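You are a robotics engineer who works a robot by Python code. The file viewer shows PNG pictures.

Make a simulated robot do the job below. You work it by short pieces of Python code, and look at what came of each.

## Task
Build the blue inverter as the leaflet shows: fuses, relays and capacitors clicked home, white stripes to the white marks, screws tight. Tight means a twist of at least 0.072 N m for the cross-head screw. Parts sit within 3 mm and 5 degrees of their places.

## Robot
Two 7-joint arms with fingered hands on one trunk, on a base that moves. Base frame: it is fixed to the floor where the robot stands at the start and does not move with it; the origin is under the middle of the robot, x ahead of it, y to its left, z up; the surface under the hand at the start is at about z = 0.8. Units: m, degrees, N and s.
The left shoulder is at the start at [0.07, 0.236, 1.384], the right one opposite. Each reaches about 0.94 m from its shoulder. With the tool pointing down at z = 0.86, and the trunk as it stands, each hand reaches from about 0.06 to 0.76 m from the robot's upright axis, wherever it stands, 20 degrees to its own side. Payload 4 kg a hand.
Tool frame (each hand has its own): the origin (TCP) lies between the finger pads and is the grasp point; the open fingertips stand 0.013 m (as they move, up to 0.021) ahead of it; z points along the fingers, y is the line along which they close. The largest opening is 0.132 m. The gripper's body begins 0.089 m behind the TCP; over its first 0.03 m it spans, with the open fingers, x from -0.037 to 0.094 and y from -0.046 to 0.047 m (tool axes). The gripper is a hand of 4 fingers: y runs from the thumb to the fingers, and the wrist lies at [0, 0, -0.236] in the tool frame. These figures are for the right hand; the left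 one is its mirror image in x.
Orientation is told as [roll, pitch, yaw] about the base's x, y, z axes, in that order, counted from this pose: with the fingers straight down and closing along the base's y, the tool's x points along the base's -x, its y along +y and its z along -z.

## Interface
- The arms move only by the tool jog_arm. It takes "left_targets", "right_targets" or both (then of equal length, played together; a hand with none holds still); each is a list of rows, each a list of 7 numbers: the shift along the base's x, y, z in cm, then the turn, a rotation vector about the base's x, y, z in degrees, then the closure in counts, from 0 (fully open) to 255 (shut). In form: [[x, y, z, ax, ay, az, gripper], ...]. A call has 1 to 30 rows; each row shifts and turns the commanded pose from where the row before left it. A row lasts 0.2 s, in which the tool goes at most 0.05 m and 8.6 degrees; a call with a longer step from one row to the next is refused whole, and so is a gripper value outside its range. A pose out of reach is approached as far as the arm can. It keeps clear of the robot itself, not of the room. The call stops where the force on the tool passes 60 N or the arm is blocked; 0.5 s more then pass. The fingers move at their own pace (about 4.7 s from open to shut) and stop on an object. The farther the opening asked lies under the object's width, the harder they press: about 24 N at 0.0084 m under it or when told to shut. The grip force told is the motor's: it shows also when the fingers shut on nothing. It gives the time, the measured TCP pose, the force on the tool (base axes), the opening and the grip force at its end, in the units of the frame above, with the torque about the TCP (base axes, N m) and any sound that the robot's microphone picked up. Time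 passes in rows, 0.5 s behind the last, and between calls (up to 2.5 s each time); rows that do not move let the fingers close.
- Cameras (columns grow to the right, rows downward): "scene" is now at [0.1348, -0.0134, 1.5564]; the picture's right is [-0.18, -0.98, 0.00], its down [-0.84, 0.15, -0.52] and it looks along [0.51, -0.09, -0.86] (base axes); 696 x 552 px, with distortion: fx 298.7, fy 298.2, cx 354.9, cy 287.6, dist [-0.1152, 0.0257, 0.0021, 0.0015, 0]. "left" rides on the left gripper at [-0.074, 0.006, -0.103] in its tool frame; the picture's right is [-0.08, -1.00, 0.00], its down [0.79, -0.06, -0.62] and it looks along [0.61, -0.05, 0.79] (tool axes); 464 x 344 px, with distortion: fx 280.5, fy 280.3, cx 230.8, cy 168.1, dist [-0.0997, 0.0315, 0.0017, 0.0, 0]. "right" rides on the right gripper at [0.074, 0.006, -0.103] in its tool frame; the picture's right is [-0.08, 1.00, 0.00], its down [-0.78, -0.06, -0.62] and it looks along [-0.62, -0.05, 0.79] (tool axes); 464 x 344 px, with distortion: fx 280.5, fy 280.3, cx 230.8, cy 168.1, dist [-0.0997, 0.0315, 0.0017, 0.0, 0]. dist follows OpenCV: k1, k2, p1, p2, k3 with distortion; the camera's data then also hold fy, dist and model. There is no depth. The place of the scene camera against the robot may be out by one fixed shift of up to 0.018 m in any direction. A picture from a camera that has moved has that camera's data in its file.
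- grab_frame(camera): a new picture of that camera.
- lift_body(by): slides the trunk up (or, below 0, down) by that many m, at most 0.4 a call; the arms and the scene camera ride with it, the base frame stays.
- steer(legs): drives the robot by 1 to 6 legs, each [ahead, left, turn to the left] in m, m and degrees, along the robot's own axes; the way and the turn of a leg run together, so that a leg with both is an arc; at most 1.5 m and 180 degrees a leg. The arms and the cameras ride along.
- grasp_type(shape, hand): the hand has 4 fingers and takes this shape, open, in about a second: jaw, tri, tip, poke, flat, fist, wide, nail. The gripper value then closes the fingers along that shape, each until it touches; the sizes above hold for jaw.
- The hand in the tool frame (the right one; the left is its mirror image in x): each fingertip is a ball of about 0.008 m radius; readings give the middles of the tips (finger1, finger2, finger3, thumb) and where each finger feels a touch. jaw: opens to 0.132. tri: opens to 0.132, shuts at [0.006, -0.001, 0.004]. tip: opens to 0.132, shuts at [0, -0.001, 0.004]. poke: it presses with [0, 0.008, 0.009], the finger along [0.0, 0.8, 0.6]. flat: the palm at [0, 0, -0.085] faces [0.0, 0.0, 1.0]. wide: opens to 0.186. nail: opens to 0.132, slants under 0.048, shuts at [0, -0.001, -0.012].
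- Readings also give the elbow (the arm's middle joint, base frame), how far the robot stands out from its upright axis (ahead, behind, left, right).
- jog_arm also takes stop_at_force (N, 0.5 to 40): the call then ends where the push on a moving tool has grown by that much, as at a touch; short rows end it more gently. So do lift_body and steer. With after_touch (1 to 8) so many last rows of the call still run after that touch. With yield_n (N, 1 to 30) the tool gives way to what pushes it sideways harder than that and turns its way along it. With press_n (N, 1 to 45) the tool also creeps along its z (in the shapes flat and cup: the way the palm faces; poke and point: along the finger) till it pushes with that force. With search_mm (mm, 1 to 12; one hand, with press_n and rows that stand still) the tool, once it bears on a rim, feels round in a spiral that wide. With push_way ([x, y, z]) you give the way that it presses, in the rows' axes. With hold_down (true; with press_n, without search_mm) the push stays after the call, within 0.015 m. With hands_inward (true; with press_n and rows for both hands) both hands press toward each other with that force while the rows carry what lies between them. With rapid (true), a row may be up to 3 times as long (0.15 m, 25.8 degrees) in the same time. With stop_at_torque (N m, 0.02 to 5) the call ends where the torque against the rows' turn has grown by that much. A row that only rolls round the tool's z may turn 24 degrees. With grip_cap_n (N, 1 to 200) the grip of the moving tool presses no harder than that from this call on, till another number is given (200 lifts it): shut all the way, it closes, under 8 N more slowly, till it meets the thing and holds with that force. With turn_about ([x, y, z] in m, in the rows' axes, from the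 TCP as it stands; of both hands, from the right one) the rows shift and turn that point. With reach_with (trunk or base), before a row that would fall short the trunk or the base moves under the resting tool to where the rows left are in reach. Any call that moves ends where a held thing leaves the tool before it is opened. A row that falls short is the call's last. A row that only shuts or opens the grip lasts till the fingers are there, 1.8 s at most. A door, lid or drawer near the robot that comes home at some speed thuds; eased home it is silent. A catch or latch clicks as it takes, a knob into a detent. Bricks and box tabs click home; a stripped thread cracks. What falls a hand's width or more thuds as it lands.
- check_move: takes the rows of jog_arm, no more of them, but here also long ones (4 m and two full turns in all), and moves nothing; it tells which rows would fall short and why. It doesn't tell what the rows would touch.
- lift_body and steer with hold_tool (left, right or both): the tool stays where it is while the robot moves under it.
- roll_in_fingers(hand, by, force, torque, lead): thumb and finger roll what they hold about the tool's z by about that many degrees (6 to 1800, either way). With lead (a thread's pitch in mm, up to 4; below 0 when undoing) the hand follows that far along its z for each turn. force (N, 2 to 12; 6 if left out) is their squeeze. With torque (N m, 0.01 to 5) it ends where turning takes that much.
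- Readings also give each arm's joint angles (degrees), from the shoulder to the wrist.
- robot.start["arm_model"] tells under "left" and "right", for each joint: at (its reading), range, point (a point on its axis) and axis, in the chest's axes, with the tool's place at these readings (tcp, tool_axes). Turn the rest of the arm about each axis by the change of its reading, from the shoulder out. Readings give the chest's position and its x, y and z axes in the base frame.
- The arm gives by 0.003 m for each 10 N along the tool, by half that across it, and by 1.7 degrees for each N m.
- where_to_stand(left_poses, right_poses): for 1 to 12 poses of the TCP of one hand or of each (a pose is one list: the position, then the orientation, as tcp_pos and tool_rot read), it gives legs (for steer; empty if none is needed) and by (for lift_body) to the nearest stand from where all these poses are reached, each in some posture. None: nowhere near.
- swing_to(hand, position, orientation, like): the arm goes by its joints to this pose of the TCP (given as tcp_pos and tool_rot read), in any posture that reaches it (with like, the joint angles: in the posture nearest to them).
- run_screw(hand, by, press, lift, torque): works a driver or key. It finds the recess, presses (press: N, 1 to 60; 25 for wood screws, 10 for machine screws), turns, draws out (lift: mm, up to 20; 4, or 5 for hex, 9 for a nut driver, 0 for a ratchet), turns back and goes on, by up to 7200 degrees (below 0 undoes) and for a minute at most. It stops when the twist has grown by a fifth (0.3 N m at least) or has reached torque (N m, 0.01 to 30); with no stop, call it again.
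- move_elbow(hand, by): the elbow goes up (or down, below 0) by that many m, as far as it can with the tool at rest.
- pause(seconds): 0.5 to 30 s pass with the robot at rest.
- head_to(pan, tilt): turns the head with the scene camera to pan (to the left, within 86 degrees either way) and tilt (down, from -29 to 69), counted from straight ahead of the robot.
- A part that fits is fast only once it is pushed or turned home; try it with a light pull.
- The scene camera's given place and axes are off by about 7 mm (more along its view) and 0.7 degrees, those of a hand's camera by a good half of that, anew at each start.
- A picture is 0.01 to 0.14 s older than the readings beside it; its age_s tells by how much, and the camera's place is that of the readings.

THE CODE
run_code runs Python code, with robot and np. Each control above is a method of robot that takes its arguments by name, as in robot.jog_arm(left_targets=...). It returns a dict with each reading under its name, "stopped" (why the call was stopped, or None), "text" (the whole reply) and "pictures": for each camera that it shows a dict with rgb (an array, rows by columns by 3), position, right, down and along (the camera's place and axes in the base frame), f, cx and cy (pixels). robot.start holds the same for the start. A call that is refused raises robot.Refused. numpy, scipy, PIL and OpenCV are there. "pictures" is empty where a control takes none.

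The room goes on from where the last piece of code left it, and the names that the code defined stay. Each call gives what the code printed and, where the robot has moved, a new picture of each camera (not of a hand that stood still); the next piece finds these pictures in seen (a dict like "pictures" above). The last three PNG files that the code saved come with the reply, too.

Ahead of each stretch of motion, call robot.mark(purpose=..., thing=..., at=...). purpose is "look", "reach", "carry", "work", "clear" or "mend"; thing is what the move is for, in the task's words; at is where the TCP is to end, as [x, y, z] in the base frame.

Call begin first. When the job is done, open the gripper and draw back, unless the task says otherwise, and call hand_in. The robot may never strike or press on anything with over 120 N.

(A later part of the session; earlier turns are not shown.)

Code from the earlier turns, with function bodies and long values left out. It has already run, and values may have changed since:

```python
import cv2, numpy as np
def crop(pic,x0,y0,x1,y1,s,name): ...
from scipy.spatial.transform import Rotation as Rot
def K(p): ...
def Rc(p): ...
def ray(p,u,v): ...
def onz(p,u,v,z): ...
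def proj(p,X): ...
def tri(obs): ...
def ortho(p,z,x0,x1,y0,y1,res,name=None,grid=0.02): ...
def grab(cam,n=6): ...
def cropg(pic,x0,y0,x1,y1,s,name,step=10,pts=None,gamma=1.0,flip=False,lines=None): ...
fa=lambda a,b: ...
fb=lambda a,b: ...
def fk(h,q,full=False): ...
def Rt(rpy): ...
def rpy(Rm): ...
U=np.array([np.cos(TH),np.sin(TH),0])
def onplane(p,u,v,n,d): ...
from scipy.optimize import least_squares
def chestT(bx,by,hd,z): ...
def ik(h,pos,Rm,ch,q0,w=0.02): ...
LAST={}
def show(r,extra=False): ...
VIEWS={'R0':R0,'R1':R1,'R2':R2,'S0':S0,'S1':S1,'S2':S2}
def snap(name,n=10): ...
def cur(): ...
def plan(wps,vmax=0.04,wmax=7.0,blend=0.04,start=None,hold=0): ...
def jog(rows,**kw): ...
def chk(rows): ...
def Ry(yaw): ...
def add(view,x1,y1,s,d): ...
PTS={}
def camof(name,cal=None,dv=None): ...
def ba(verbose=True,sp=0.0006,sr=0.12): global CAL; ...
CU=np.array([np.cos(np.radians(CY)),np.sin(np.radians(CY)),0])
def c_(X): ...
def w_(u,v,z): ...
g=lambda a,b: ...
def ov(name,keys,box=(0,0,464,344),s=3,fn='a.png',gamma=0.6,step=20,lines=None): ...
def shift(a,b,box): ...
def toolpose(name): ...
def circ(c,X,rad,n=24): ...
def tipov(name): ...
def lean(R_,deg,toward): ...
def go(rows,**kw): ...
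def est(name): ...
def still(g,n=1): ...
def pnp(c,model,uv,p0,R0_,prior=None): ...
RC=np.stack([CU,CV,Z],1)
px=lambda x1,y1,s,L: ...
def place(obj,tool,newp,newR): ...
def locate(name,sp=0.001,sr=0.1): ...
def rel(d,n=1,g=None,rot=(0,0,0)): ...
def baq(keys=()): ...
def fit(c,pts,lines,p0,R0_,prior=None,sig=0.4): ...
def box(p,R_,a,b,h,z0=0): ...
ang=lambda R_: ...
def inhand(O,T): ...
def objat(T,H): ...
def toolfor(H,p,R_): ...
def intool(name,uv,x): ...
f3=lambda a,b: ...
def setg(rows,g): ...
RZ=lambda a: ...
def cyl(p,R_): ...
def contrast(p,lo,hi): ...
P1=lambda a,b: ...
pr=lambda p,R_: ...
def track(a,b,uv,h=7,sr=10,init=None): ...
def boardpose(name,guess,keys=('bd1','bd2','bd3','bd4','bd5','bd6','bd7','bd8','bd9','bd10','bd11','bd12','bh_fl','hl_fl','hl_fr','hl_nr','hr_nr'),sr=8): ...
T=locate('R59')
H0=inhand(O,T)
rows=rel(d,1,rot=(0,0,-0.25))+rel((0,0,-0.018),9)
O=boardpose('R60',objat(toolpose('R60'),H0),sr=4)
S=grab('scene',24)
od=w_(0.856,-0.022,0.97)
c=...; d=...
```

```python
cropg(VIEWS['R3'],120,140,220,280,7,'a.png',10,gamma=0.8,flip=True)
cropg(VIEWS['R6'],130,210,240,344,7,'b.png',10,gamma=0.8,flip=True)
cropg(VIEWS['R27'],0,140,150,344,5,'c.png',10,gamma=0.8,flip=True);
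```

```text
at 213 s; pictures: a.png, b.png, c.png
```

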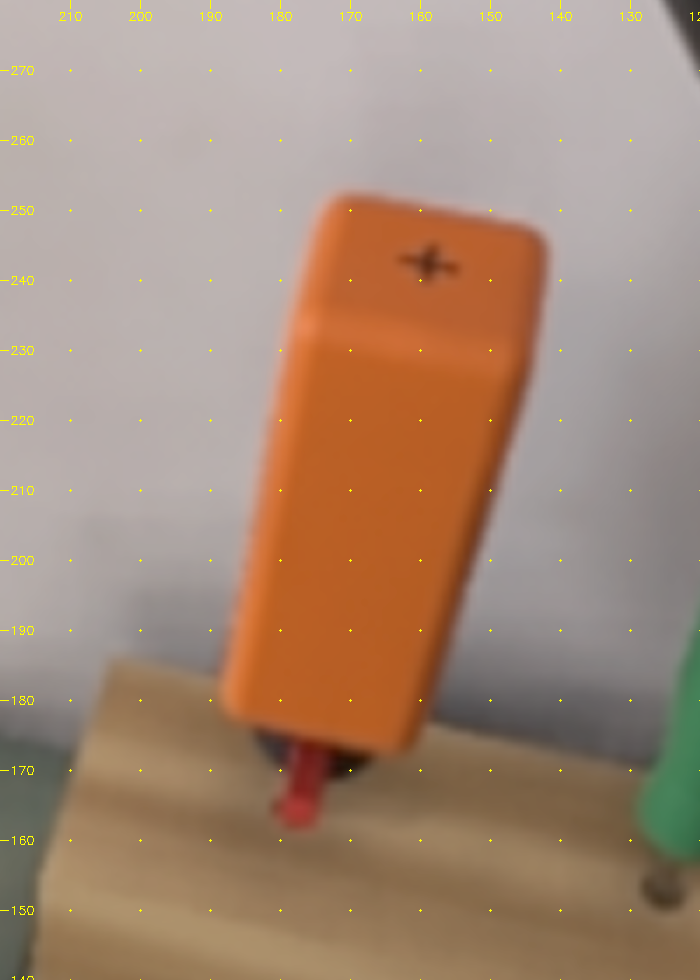

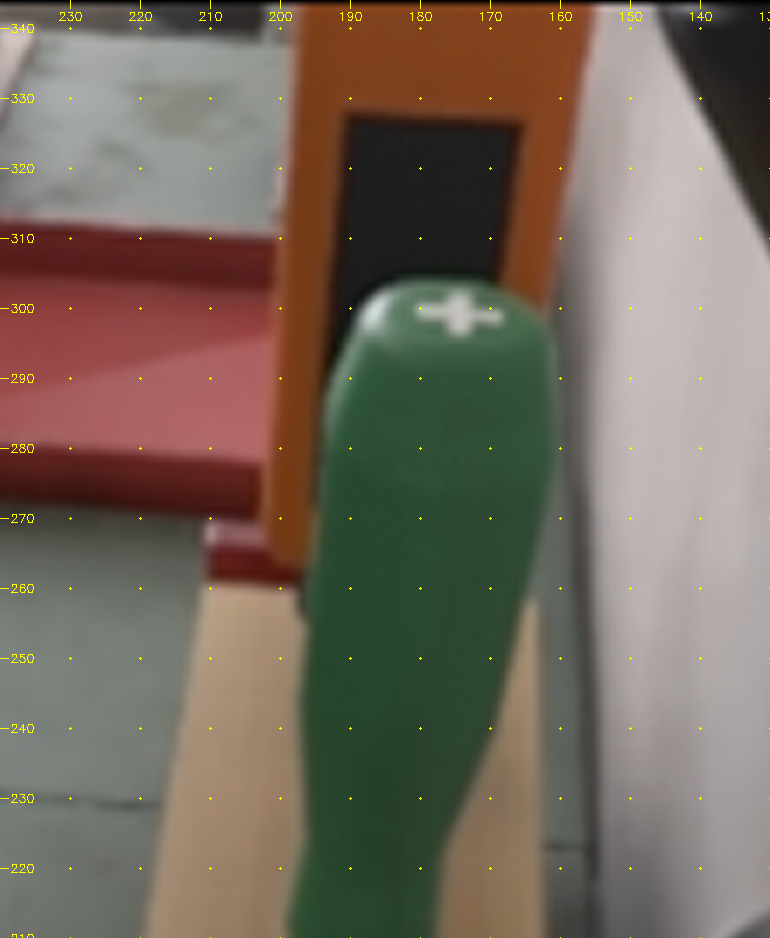

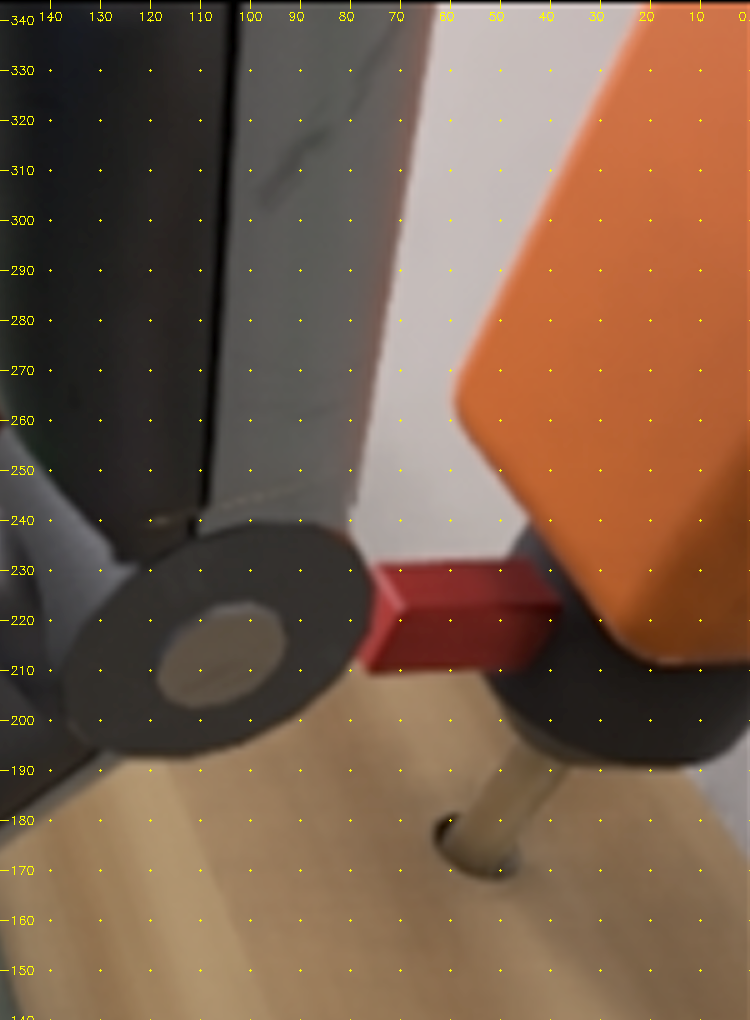

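```python
X,e=tri([(camof('R27'),54.8,174.8),(camof('R54'),160.6,326.8)]); print('hole',c_(X),e)
print(c_(onz(camof('R27'),54.8,174.8,0.871)))
for n,uv in (('R3',(158.7,242.3)),):
    print('top',c_(onplane(camof(n),*uv,CU,0.856)))
print('S top',c_(onplane(S,249.4,185.5,CU,0.856)),'S hole',c_(onplane(S,264.5,234.7,CU,0.856)),'S green top',c_(onplane(S,283.5,184.3,CU,0.856)))
CVv=RC[:,1]
for nm,(a,b) in dict(pad_tl=(344,113),pad_tr=(524,123),edge_l=(297,10),edge_r=(596,10),edge_lb=(261,520),edge_rb=(549,300),bot=(290,567),bar=(206,547),barb=(206,580)).items():
    print(nm,c_(onplane(camof('R6'),240-a/7,344-b/7,CVv,-0.022-(0.021 if nm[:3]!='bar' else .004))))
print('green top',c_(onplane(camof('R6'),240-460/7,344-313/7,CVv,-0.108)))
for nm,(a,b) in dict(tl=(289,330),tr=(532,368),bl=(221,690),br=(422,730)).items():
    print(nm,c_(onplane(camof('R3'),220-a/7,280-b/7,CU,0.838)))
print('wall dist',0.917-U@w_(0.856,-0.022,1))
print([j['range'] for j in robot.start['arm_model']['right']['joints']] if 'joints' in robot.start['arm_model']['right'] else robot.start['arm_model']['right'])
```

```text
hole [ 0.8565 -0.0226  0.8712] [array([-0.2,  0.4]), array([-0.1, -0.2])]
[ 0.8564 -0.0227  0.871 ]
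top [ 0.856  -0.0232  1.0263]
S top [ 0.856  -0.0184  1.0264] S hole [ 0.856  -0.0194  0.8716] S green top [ 0.856  -0.1002  0.9992]
pad_tl [ 0.8419 -0.043   0.9952]
pad_tr [ 0.8676 -0.043   0.9955]
edge_l [ 0.8341 -0.043   1.0087]
edge_r [ 0.8749 -0.043   1.0111]
edge_lb [ 0.8345 -0.043   0.9285]
edge_rb [ 0.8755 -0.043   0.9698]
bot [ 0.8401 -0.043   0.9199]
bar [ 0.8245 -0.026   0.9119]
barb [ 0.8249 -0.026   0.9051]
green top [ 0.8582 -0.108   0.9977]
tl [ 0.838  -0.0024  1.021 ]
tr [ 0.838  -0.0433  1.0225]
bl [ 0.838  -0.0017  0.9276]
br [ 0.838  -0.0432  0.9284]
wall dist 0.060776271480574406
{'at': [-42.21, 138.21, 34.49, 116.95, -57.82, 21.48, 64.38], 'range': [[-66.0, 170.0], [-23.0, 147.0], [-147.0, 147.0], [2.0, 144.0], [-84.0, 84.0], [-115.0, 115.0], [-172.0, 172.0]], 'point': [[0.0659, -0.1631, 0.0004], [0.0659, -0.2364, 0.0003], [0.118, -0.3059, 0.058], [0.2665, -0.4547, 0.184], [0.4454, -0.2772, 0.0576], [0.4716, -0.2897, -0.0153], [0.4719, -0.2896, -0.0703]], 'axis': [[0.0, -1.0, -0.0006], [-0.7427, -0.0004, 0.6697], [0.4993, -0.6668, 0.5533], [-0.0528, 0.614, 0.7875], [0.837, -0.4029, 0.3702], [0.4329, 0.9014, 0.0024], [0.0049, 0.0003, -1.0]], 'slides': [False, False, False, False, False, False, False], 'tcp': [0.4728, -0.2896, -0.2517], 'tool_axes': [[-1.0, 0.0005, -0.0049], [0.0005, 1.0, 0.0003], [0.0049, 0.0003, -1.0]]}
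at 213 s; pictures: none, as the robot has not moved
```

```python
q_now=np.array(LAST['right_joint angles'])
poses=[('up',w_(0.4914,-0.499,0.98)),('mid',w_(0.62,-0.2,1.0)),('pre',w_(0.76,-0.0226,1.0)),('grip',w_(0.8564,-0.0226,0.955)),('out',w_(0.8564,-0.0226,1.05)),('back',w_(0.76,-0.05,1.05)),('scr1',np.r_[PTS['scr1'][:2],0.955]),('scr2',np.r_[PTS['scr2'][:2],0.955]),('scr2up',np.r_[PTS['scr2'][:2],1.07]),('frup',w_(0.559,-0.567,1.07)),('fr',w_(0.559,-0.567,0.965)),('nlup',w_(0.4237,-0.486,1.07)),('nl',w_(0.4237,-0.486,0.965)),('lid',w_(0.52,-0.153,0.90))]
for cz in (1.30,1.33,1.36):
    ch=chestT(0.058,0.143,45.1,cz); q=q_now.copy(); print(cz); pp=poses[0][1]
    for n,p in poses:
        for t in np.linspace(0,1,5)[1:]: q,e,pts=ik('right',pp+(p-pp)*t,Ry(15.5),ch,q)
        pp=p; print('  ',n,np.round(q),round(e*1e3,1),'elbow',c_(pts[3]))
```

```text
1.3
   up [ 40. 132. -94.  96. -43.  26.   4.] 0.0 elbow [ 0.2917 -0.3572  1.4574]
   mid [ 15. 120. -41. 122. -56.  13.  51.] 0.0 elbow [ 0.4076 -0.3259  1.4587]
   pre [-42. 133.  14.  99. -49.  25.  69.] 0.0 elbow [ 0.5551 -0.1722  1.4598]
   grip [-63. 140.  20.  71. -45.  35.  61.] 0.0 elbow [ 0.6    -0.1097  1.3991]
   out [-51. 143.  14.  73. -50.  42.  60.] 0.0 elbow [ 0.5775 -0.1083  1.4559]
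   back [-32. 133.   8. 100. -52.  30.  65.] 0.0 elbow [ 0.5294 -0.187   1.4884]
   scr1 [ -5. 115. -34.  96. -49.  21.  36.] 0.0 elbow [ 0.4631 -0.3093  1.4261]
   scr2 [-17. 113. -23.  83. -50.  26.  31.] 0.0 elbow [ 0.488  -0.2976  1.4086]
   scr2up [ -8. 125. -29.  86. -53.  37.  31.] 0.0 elbow [ 0.4631 -0.2739  1.4826]
   frup [ 24. 125. -80.  70. -50.  46.  -5.] 0.0 elbow [ 0.3619 -0.3418  1.4624]
   fr [ 36. 116. -91.  68. -45.  37.  -3.] 0.0 elbow [ 0.3687 -0.3659  1.4011]
   nlup [ 64. 144. -82.  99. -81.  19. -13.] 3.9 elbow [ 0.1803 -0.3621  1.4174]
   nl [ 80. 142. -96.  99. -77.   6. -14.] 0.0 elbow [ 0.1691 -0.3776  1.3393]
   lid [  85.  107. -107.  135.  -73.  -14.   56.] 0.0 elbow [ 0.3756 -0.3794  1.2981]
1.33
   up [ 43. 129. -98.  94. -41.  24.   4.] 0.0 elbow [ 0.2971 -0.366   1.4679]
   mid [ 22. 113. -46. 120. -61.   8.  49.] 0.0 elbow [ 0.4131 -0.3438  1.4452]
   pre [-49. 128.  21.  97. -53.  20.  67.] 0.0 elbow [ 0.5663 -0.1839  1.4562]
   grip [-63. 144.   9.  73. -29.  36.  72.] 2.2 elbow [ 0.6024 -0.089   1.4322]
   out [-52. 144.  10.  74. -41.  42.  65.] 0.0 elbow [ 0.5821 -0.0999  1.4798]
   back [-35. 136.   3. 100. -43.  29.  69.] 0.0 elbow [ 0.5377 -0.1696  1.519 ]
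   scr1 [-15. 116. -33.  95. -40.  21.  40.] 0.0 elbow [ 0.4818 -0.2955  1.4544]
   scr2 [-26. 114. -23.  83. -41.  27.  36.] 0.0 elbow [ 0.5033 -0.2848  1.4357]
   scr2up [-13. 126. -32.  87. -43.  37.  37.] 0.0 elbow [ 0.4746 -0.264   1.5123]
   frup [ 21. 124. -85.  72. -38.  46.   3.] 0.0 elbow [ 0.3722 -0.3398  1.49  ]
   fr [ 30. 114. -95.  69. -34.  38.   5.] 0.0 elbow [ 0.3845 -0.3627  1.4247]
   nlup [  14.  144. -101.  108.   -9.   34.   15.] 0.1 elbow [ 0.3228 -0.2809  1.5834]
   nl [  20.  130. -107.  104.   -8.   23.   15.] 0.0 elbow [ 0.3428 -0.3328  1.5164]
   lid [ -3. 111. -46. 134. -39. -13.  58.] 0.0 elbow [ 0.4597 -0.3217  1.4329]
1.36
   up [  46.  126. -102.   93.  -40.   22.    4.] 0.0 elbow [ 0.3037 -0.3732  1.478 ]
   mid [ 32. 107. -55. 118. -64.   3.  46.] 0.0 elbow [ 0.4167 -0.3546  1.4354]
   pre [  94.   66. -105.   90.  -79.    2.   54.] 0.0 elbow [ 0.5707 -0.2257  1.3655]
   grip [  86.   50. -104.   55.  -75.    8.   36.] 0.0 elbow [ 0.607  -0.1392  1.3374]
   out [ 102.   51. -114.   61.  -81.   14.   39.] 0.0 elbow [ 0.603  -0.1485  1.3978]
   back [ 111.   68. -119.   93.  -81.    7.   53.] 0.0 elbow [ 0.5563 -0.2431  1.4036]
   scr1 [ 109.   96. -123.   86.  -75.   -1.   20.] 0.0 elbow [ 0.4415 -0.3505  1.3413]
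   scr2 [ 107.   89. -126.   73.  -72.    6.   15.] 0.0 elbow [ 0.4759 -0.329   1.3526]
   scr2up [  4. 101. -15.  78. -81.  13.  17.] 0.0 elbow [ 0.464  -0.3314  1.4186]
   frup [ 41. 118. -85.  66. -60.  35. -12.] 0.0 elbow [ 0.3529 -0.3686  1.4665]
   fr [  55.  110. -104.   62.  -51.   31.   -9.] 0.0 elbow [ 0.3688 -0.3783  1.4057]
   nlup [ 50. 144. -95. 104. -52.  23.  -3.] 0.0 elbow [ 0.2098 -0.3478  1.5247]
   nl [  63.  135. -110.   99.  -48.   13.   -5.] 0.0 elbow [ 0.2238 -0.3791  1.4537]
   lid [  63.  101. -102.  129.  -56.  -19.   52.] 0.0 elbow [ 0.414  -0.3647  1.3693]
at 213 s; pictures: none, as the robot has not moved
```

```python
add('R60',464,130,7,{'org_rf':(281,400),'org_rn':(218,629),'rsf_ln':(490,503),'rsf_rn':(935,486),'rsn_rf':(905,756)})
T=locate('R60'); BO=boardpose('R60',objat(T,H0),sr=3); print(c_(BO[0]),ang(BO[1]))
robot.mark(purpose='clear',thing='circuit board',at=[float(x) for x in w_(0.4914,-0.499,0.94)])
r=jog(still(209,1))
if abs(LAST['right_opening']-0.024)<0.006:
    r=robot.lift_body(by=0.085); show(r)
    snap('R61',16); ov('R61',['so_fl',w_(0.5591,-0.5669,0.8265)],s=3,fn='a.png')
```

```text
R60 located [ 0.1 -1.3  0.8] [-0.01  0.    0.04] rms 0.66 vs tcp reading [0.6 0.7 1.3]
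fit res [ 0.2 -0.   0.2 -0.1  0.1 -0.   0.   0.1 -0.   0.1 -0.1  0.2 -0.1  0.2 -0.3  0.   0.2  0.1  0.2  0.2  0.1 -0.1 -0.1 -0.1  0.5  0.5 -1.2 -0.9  0.1 -0.1  0.2
 -0.3 -0.2  0.3] sd mm [0.1 0.1 0.2] deg [0.2 0.2 0.1]
[ 0.4911 -0.5264  0.8267] [-0.07 -0.08  0.06]
t 214.0 stop None | tcp [0.6063, -0.3496, 0.8551] [-0.6, 1.5, 15.5] F [-0.5, 0.3, -0.1] T [0.0, 0.0, -0.02] open 0.0228 gf 0.0
   q [43.9, 125.5, -99.5, 93.0, -41.0, 22.0, 4.5] elbow [0.397, -0.275, 1.3549] v -0.367 chest [0.0594, 0.1439, 1.2284]
   >> right_mean force: [0.18, 0.11, 0.0]
   >> right joints allow a turn about the tool's z of: [180.0, -230.0]
   >> stops so far: 1
t 215.6 stop None | tcp [0.6062, -0.3484, 0.9392] [-0.2, 1.2, 15.7] F [-0.3, 0.4, -0.9] T [0.01, 0.01, 0.01] open 0.0227 gf 0.1
   q [44.1, 125.5, -99.9, 92.7, -40.6, 22.4, 4.4] elbow [0.398, -0.2759, 1.4356] v -0.368 chest [0.0597, 0.1445, 1.3143]
   >> stops so far: 1
at 216 s; pictures: scene, right, left, a.png
```

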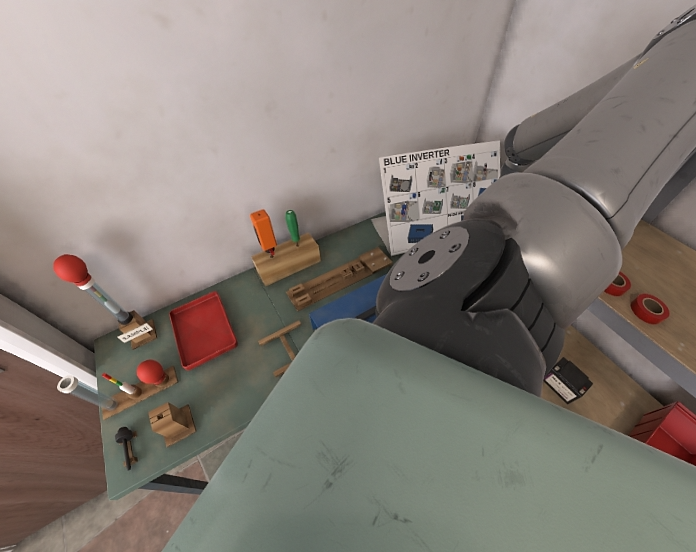

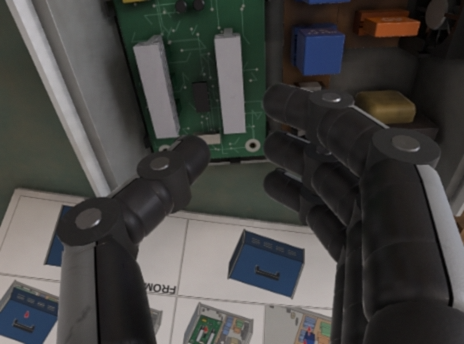

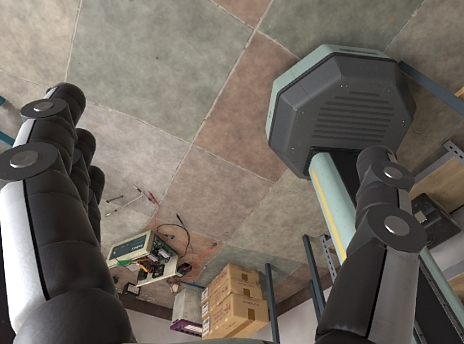

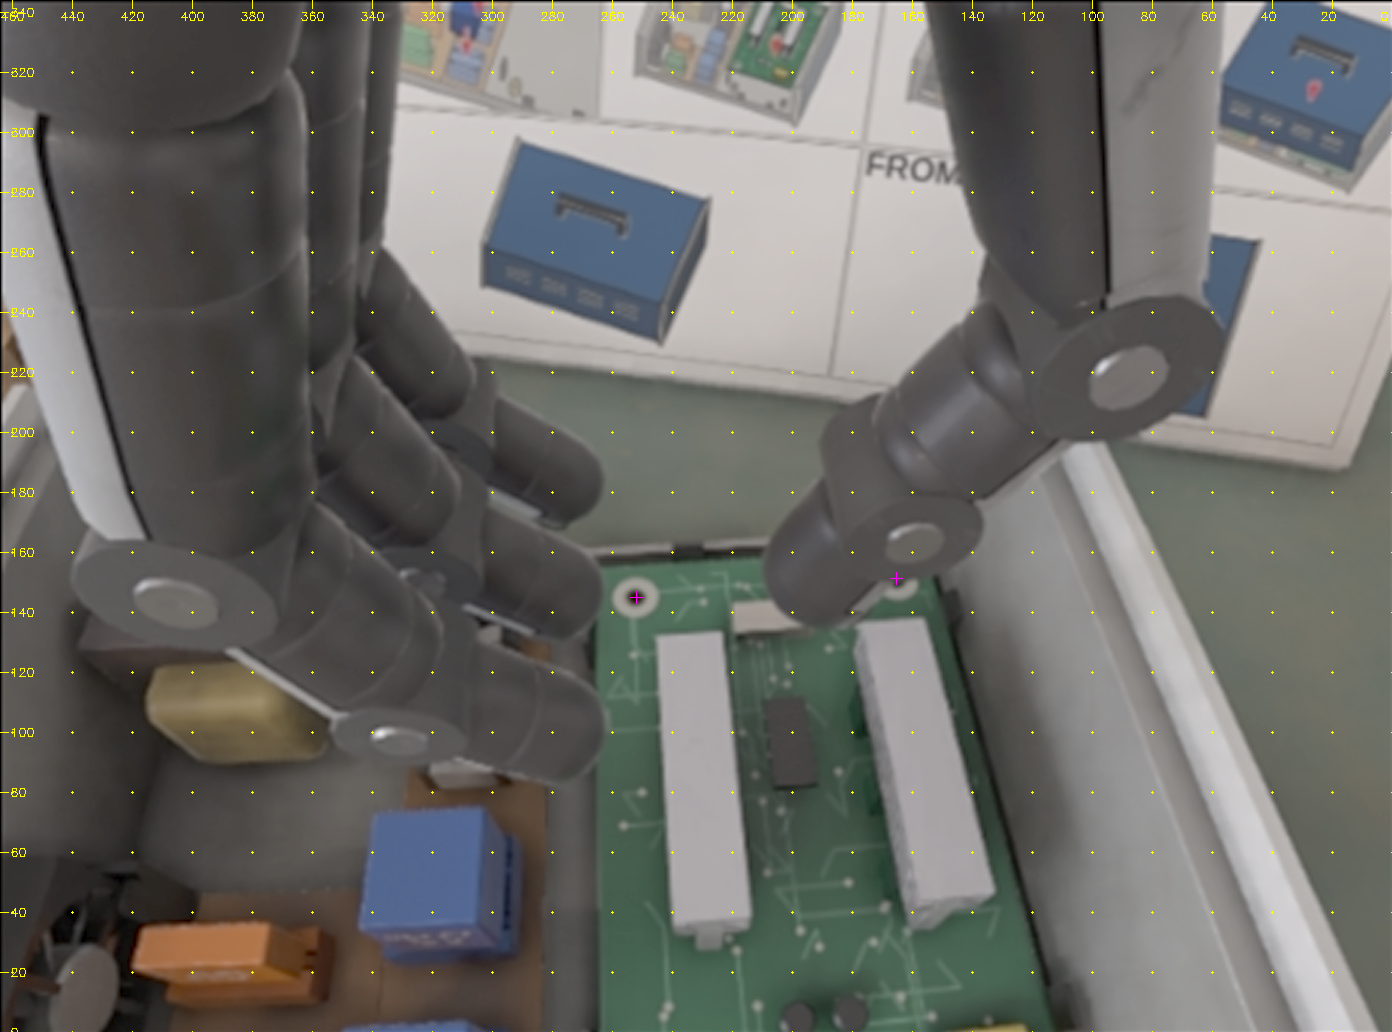

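```python
robot.mark(purpose='reach',thing='electric screwdriver',at=[float(x) for x in w_(0.8564,-0.0226,0.958)])
rows=plan([(w_(0.52,-0.43,0.975),Ry(15.5),200),(w_(0.72,-0.06,0.99),None,145),(w_(0.775,-0.0226,0.985),None,143)],vmax=0.04,blend=0.05)
r=go(rows)
if not r['stopped']:
    snap('R62',16); D0=w_(0.8564,-0.0226,0.92)
    ov('R62',[w_(0.8564,-0.0226,0.871),w_(0.8564,-0.0226,1.026)],s=3,fn='a.png',lines=box(D0,RC,.021,.021,.106)); print(LAST['right_fingertips'])
```

```text
t 221.1 stop None | tcp [0.7537, 0.1839, 0.9832] [-0.1, 0.2, 15.1] F [0.3, -1.0, -0.4] T [0.0, 0.01, 0.01] open 0.0562 gf 0.0
   q [-52.6, 126.9, 27.3, 92.7, -58.0, 20.1, 63.2] elbow [0.5983, -0.0297, 1.4261] v -0.181 chest [0.0591, 0.1472, 1.3129]
   >> right joints allow a turn about the tool's z of: [110.0, -250.0]
   >> stops so far: 1
[[0.0232, 0.0365, 0.0045], [0.0002, 0.0374, 0.0044], [-0.023, 0.0356, 0.0048], [0.0001, -0.0383, 0.0042]]
at 221 s; pictures: scene, right, a.png
```

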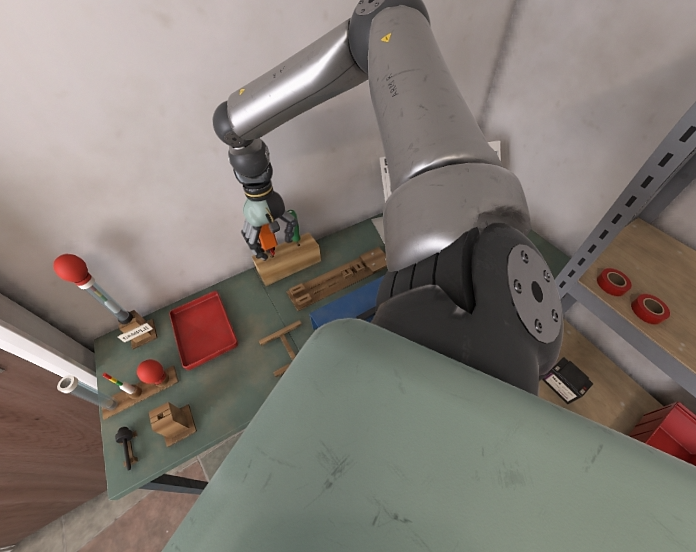

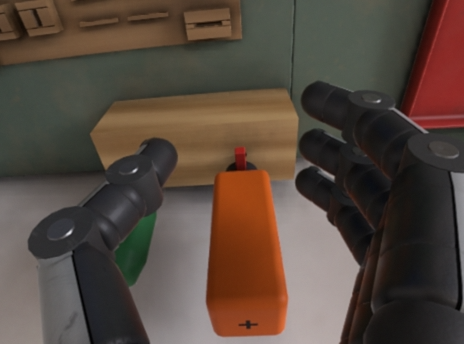

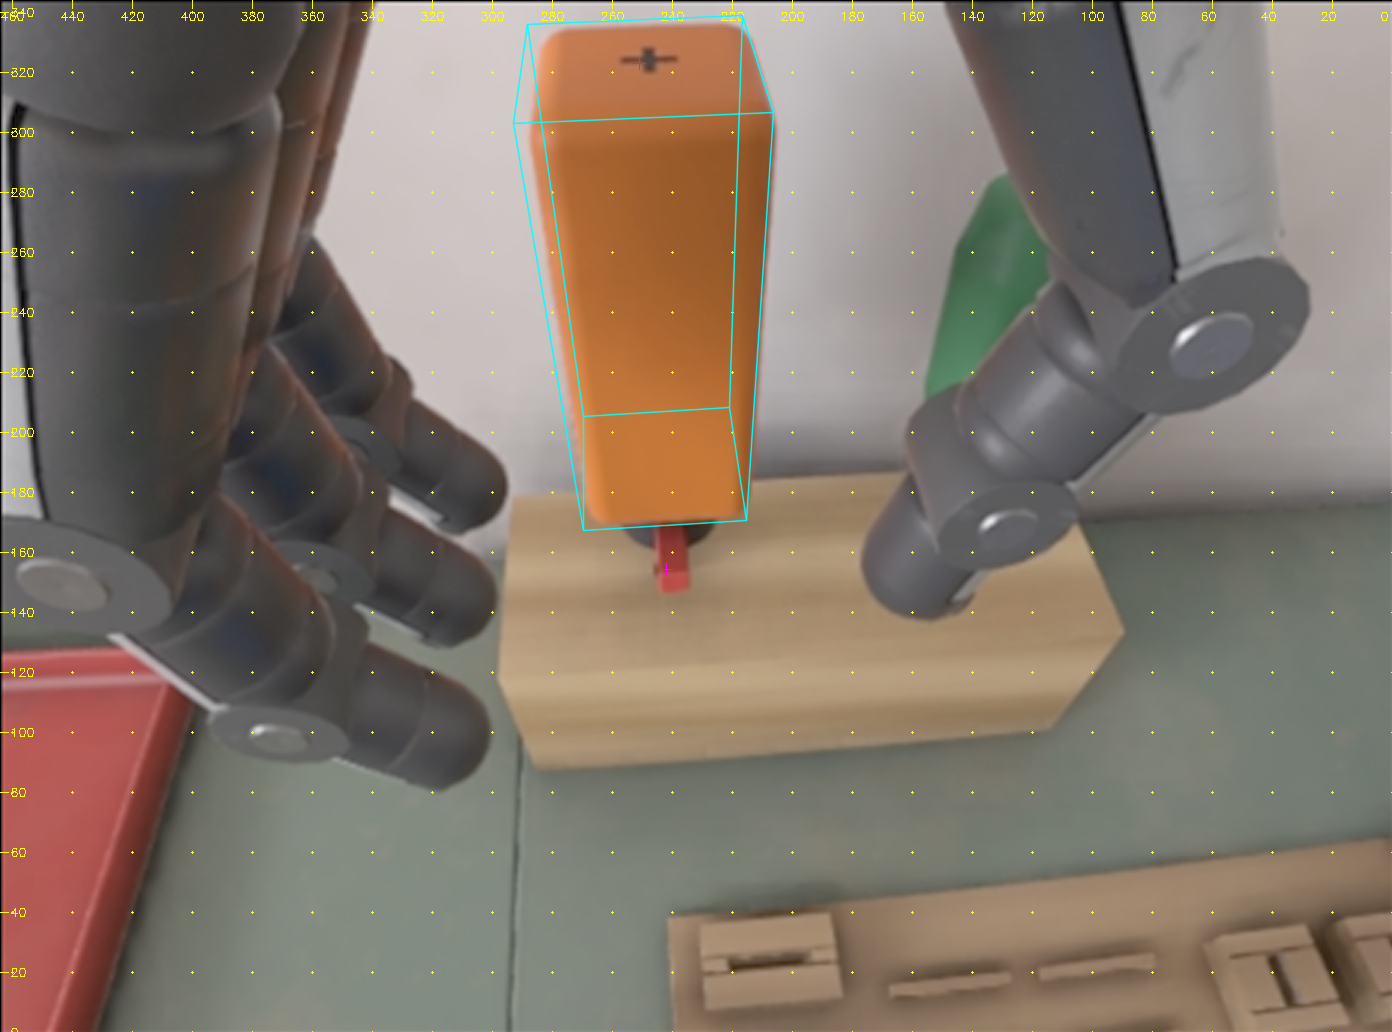

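```python
c=camof('R62')
print('wall/table',c_(onz(c,464-1200/3,344-513/3,0.8)),c_(onz(c,464-1380/3,344-502/3,0.8)),c_(onz(camof('R57'),464-600/3,344-124/3,0.8)))
X,e=tri([(camof('R3'),158.7,242.3),(c,464-649/3,344-59/3)]); print('top',c_(X),e)
print('top on z',c_(onplane(c,464-649/3,344-59/3,CU,0.8564)))
S=grab('scene',16); VIEWS['S62']=S
cropg(S,195,85,335,275,5,'b.png',10,gamma=0.8)
cropg(VIEWS['R62'],195,135,300,344,5,'a.png',10,gamma=0.8,flip=True)
cropg(VIEWS['R62'],205,135,280,190,14,'c.png',10,gamma=0.7,flip=True)
p,R_=toolpose('R62'); print(c_(p)); print(proj(S,[p+[0,0,z] for z in(0,.09,.13,.18,.236,.3)]))
```

```text
wall/table [ 0.9168 -0.2687  0.8   ] [ 0.9155 -0.3626  0.8   ] [0.9152 0.1017 0.8   ]
top [ 0.8544 -0.0238  1.0275] [array([-0.5, -0.1]), array([ 1.1, -0. ])]
top on z [ 0.8564 -0.0244  1.0266]
[ 0.7756 -0.024   0.986 ]
[[275.8919 243.2512]
 [268.1226 214.4127]
 [264.2321 199.743 ]
 [258.9371 179.5234]
 [252.3732 154.0416]
 [243.9391 120.6267]]
at 221 s; pictures: b.png, a.png, c.png
```

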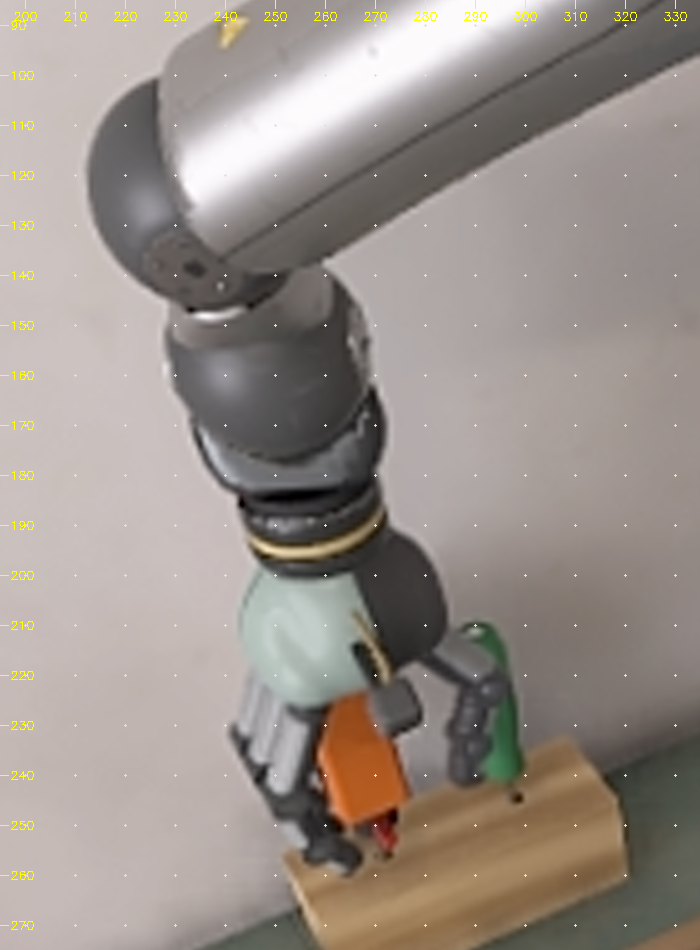

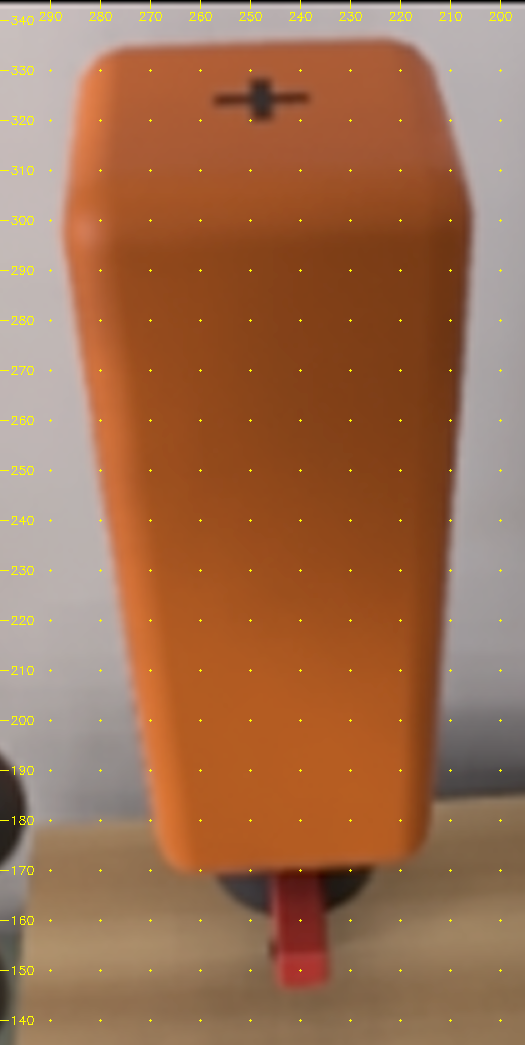

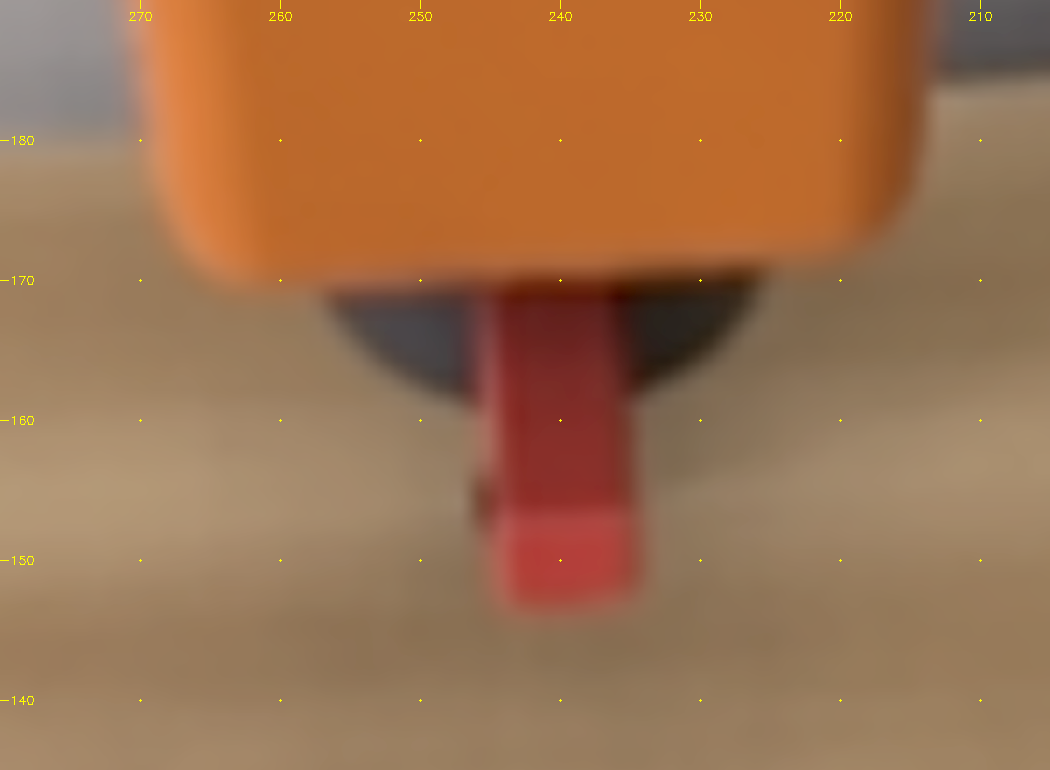

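```python
q=np.array(LAST['right_joint angles']); ch=(np.array(LAST['chest position']),chestT(0.058,0.143,45.1,1.313)[1])
print({k:v for k,v in LAST.items() if 'chest' in k})
def armpts(q):
    t,Rr,pts,ax=fk('right',q,True); P=(ch[1]@pts.T).T+ch[0]; A=(ch[1]@ax.T).T
    ball=P[4]+A[4]*((P[5]-P[4])@A[4]); return ch[1]@t+ch[0],P,ball
t,P,ball=armpts(q); print(c_(t),[c_(x) for x in P[3:]],c_(ball)); print(proj(S,[P[4],ball,P[5]]), (ball-S['position'])@S['along'])
for nm,pp in (('grip',w_(0.856,-0.024,0.958)),('out',w_(0.856,-0.024,1.04))):
    q,e,_=ik('right',pp,Ry(15.5),ch,q); t,P,ball=armpts(q); print(nm,np.round(q),round(e*1e3,1),c_(t),'ball',c_(ball),'wrist',c_(P[5]))
chk(plan([(w_(0.856,-0.024,0.958),Ry(16),None),(w_(0.856,-0.024,1.04),None,None)]))
```

```text
{'chest position': [0.0591, 0.1472, 1.3129], 'chest axes': [[0.7076, 0.7066, -0.0029], [-0.7066, 0.7076, 0.0], [0.002, 0.0021, 1.0]]}
[ 0.7736 -0.0236  0.9865] [array([ 0.5698, -0.1864,  1.4251]), array([ 0.7499, -0.0116,  1.2966]), array([ 0.7737, -0.0239,  1.2229]), array([ 0.7737, -0.0238,  1.1679])] [ 0.7498 -0.0116  1.2966]
[[240.0599 121.1391]
 [240.059  121.1485]
 [252.5696 154.0139]] 0.4704340576009325
grip [-63. 141.  16.  71. -40.  36.  64.] 0.1 [ 0.856 -0.024  0.958] ball [ 0.8144 -0.004   1.258 ] wrist [ 0.8558 -0.0241  1.1944]
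out [-52. 143.  11.  74. -44.  42.  63.] 0.0 [ 0.856 -0.024  1.04 ] ball [ 0.8089 -0.0004  1.3346] wrist [ 0.856  -0.024   1.2764]
6 rows: every row is in reach
right fingertips at the last pose, as now bent (base frame): [[0.799, 0.234, 1.037], [0.821, 0.241, 1.037], [0.843, 0.247, 1.037], [0.842, 0.169, 1.038]]
at 221 s; pictures: scene
```

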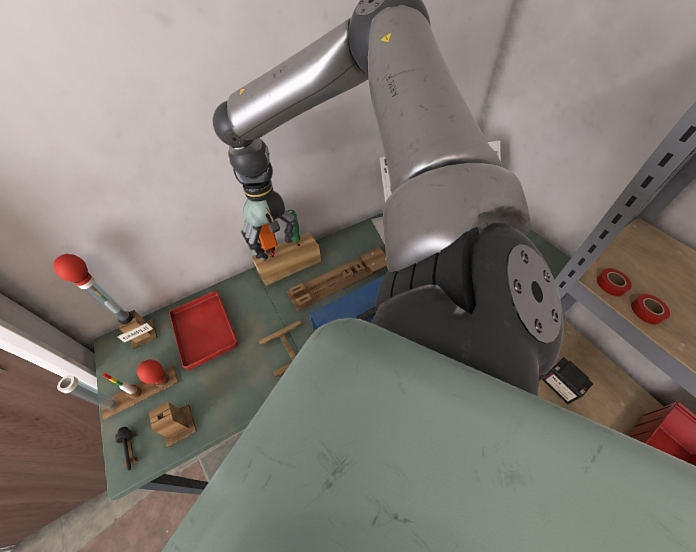

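```python
from scipy.ndimage import map_coordinates
from scipy.spatial import ConvexHull
def sil(c,p,R_,a,b,h,r,n=24):
    """outline of a rounded box (origin bottom centre) as pixels"""
    P=[]
    for x in(-a+r,a-r):
        for y in(-b+r,b-r):
            for z in(r,h-r):
                X=Rc(c).T@(p+R_@[x,y,z]-c['position']); d=np.linalg.norm(X); e=X/d; s=r/d
                e1=np.cross(e,[1,0,0]);e1/=np.linalg.norm(e1);e2=np.cross(e,e1); t=np.linspace(0,2*np.pi,n,endpoint=False)
                D=e*np.sqrt(1-s*s)+s*(np.outer(np.cos(t),e1)+np.outer(np.sin(t),e2)); P.append(D[:,:2]/D[:,2:])
    P=np.vstack(P); return P[ConvexHull(P).vertices]
def n2p(c,P): return proj(c,c['position']+np.c_[P,np.ones(len(P))]@Rc(c).T)
def p2n(c,UV):
    D=np.array([ray(c,*uv) for uv in UV])@Rc(c); return D[:,:2]/D[:,2:]
def hulld(H,Q):
    E=np.roll(H,-1,0)-H; N=np.c_[E[:,1],-E[:,0]]; N/=np.linalg.norm(N,axis=1)[:,None]; return ((Q[:,None,:]-H[None])*N[None]).sum(2).max(1)
def dense(H,st=0.012):
    H2=np.vstack([H,H[:1]]); s=np.r_[0,np.cumsum(np.linalg.norm(np.diff(H2,axis=0),axis=1))]; t=np.arange(0,s[-1],st); return np.c_[np.interp(t,s,H2[:,0]),np.interp(t,s,H2[:,1])]
def edges(name,H,w=7,thr=35):
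    c=camof(name); im=VIEWS[name]['rgb'].astype(float); F=im[...,0]-im[...,2]; D=dense(H); ok=(D**2).sum(1)<1.2; P=n2p(c,D); T=np.roll(P,-1,0)-np.roll(P,1,0); N=np.c_[T[:,1],-T[:,0]]; N/=np.linalg.norm(N,axis=1)[:,None]; out=[]
    ts=np.arange(-w,w+.01,.1)
    for p,n,o in zip(P,N,ok):
        if not(o and w<p[0]<463-w and w<p[1]<343-w): continue
        f=map_coordinates(F,[p[1]+ts*n[1],p[0]+ts*n[0]],order=1); g=-(f[20:]-f[:-20]); i=np.argmax(g)
        if g[i]<thr*.5 or i<8 or i>len(g)-9: continue
        ww=np.clip(g[i-8:i+9]-g[i]*.6,0,None); out.append(p+n*(ts[10:-10][i-8:i+9]@ww/ww.sum()))
    return np.array(out)
x0=np.r_[w_(0.856,-0.024,0.92),0,0,0,.0205,.0205,.107,.005]
def dm(x): return (x[:3],Rot.from_rotvec(x[3:6]).as_matrix()@RC,*x[6:10])
names=['R62','R3','R27','R6']
for it in range(2):
    E={n:edges(n,sil(camof(n),*dm(x0)),w=7 if it==0 else 4) for n in names}; Q={n:p2n(camof(n),E[n]) for n in names}
    def f(x):
        e=[]
        for i,n in enumerate(names):
            m=list(dm(x)); m[0]=m[0]+(x[7+3*i:10+3*i] if i else 0); e.append(hulld(sil(camof(n),*m),Q[n])*280/.4)
        return np.r_[np.concatenate(e),x[10:]/0.0003]
    s=least_squares(f,np.r_[x0[:10],np.zeros(9)],x_scale=0.001,loss='soft_l1'); x0=s.x
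    print({n:len(E[n]) for n in names},c_(x0[:3]),ang(dm(x0)[1]),np.round(x0[6:]*1e3,1),'med',np.median(abs(s.fun))*.4)
cropg(VIEWS['R62'],195,135,300,344,5,'a.png',10,gamma=0.8,flip=True,lines=[n2p(camof('R62'),dense(sil(camof('R62'),*dm(x0))))]);
```

```text
{'R62': 123, 'R3': 64, 'R27': 51, 'R6': 27} [ 0.855 -0.024  0.92 ] [ 0.19 -0.58 -0.87] [ 20.9  20.7 107.2   5.7   0.1   1.6  -0.2  -0.2  -0.2   0.    0.3   0.   -0.1] med 0.18337040855987807
{'R62': 136, 'R3': 64, 'R27': 54, 'R6': 30} [ 0.8551 -0.024   0.9199] [ 0.16 -0.57 -0.85] [ 20.9  20.7 107.3   5.8   0.1   1.6  -0.2  -0.3  -0.2   0.1   0.3  -0.   -0.1] med 0.1832555923024659
at 221 s; pictures: a.png
```

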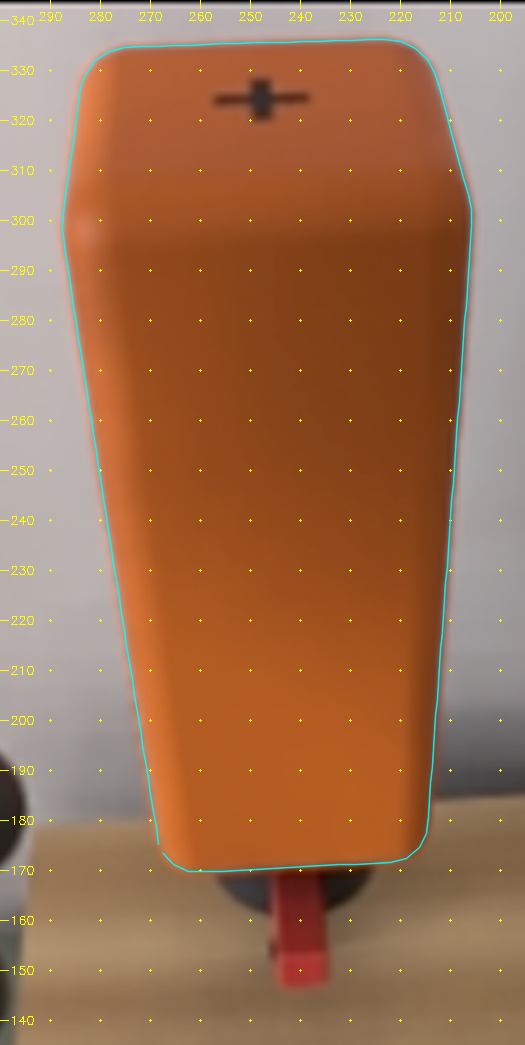

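```python
DIM=tuple(x0[6:10]); DHOME=dm(x0)[:2]
T=toolpose('R62'); Rg=DHOME[1]@RC.T@Ry(15.5)
pg=DHOME[0]+DHOME[1]@[0,0.001,0.041]
robot.mark(purpose='reach',thing='electric screwdriver',at=[float(x) for x in pg])
r=go(plan([(pg+w_(-0.04,0,0.006),Rg,None),(pg,Rg,None)],start=T,vmax=0.02))
if not r['stopped']:
    snap('R63',12); c=camof('R63'); print(c_(toolpose('R63')[0]),c_(pg))
    cropg(VIEWS['R63'],0,0,464,344,3,'a.png',20,gamma=0.7,flip=True,lines=[n2p(c,[q for q in dense(sil(c,*DHOME,*DIM)) if q@q<1])])
```

```text
t 222.9 stop None | tcp [0.829, 0.2053, 0.9615] [-0.1, -0.3, 15.0] F [0.1, 1.3, 1.4] T [0.0, -0.02, 0.01] open 0.0562 gf 0.1
   q [-64.8, 135.9, 27.6, 70.9, -51.7, 30.1, 57.4] elbow [0.6089, 0.0391, 1.3989] v -0.117 chest [0.0594, 0.1477, 1.3129]
   >> right joints allow a turn about the tool's z of: [110.0, -240.0]
   >> stops so far: 1
[ 0.8553 -0.0231  0.9612] [ 0.8547 -0.0231  0.9609]
at 223 s; pictures: scene, right, a.png
```

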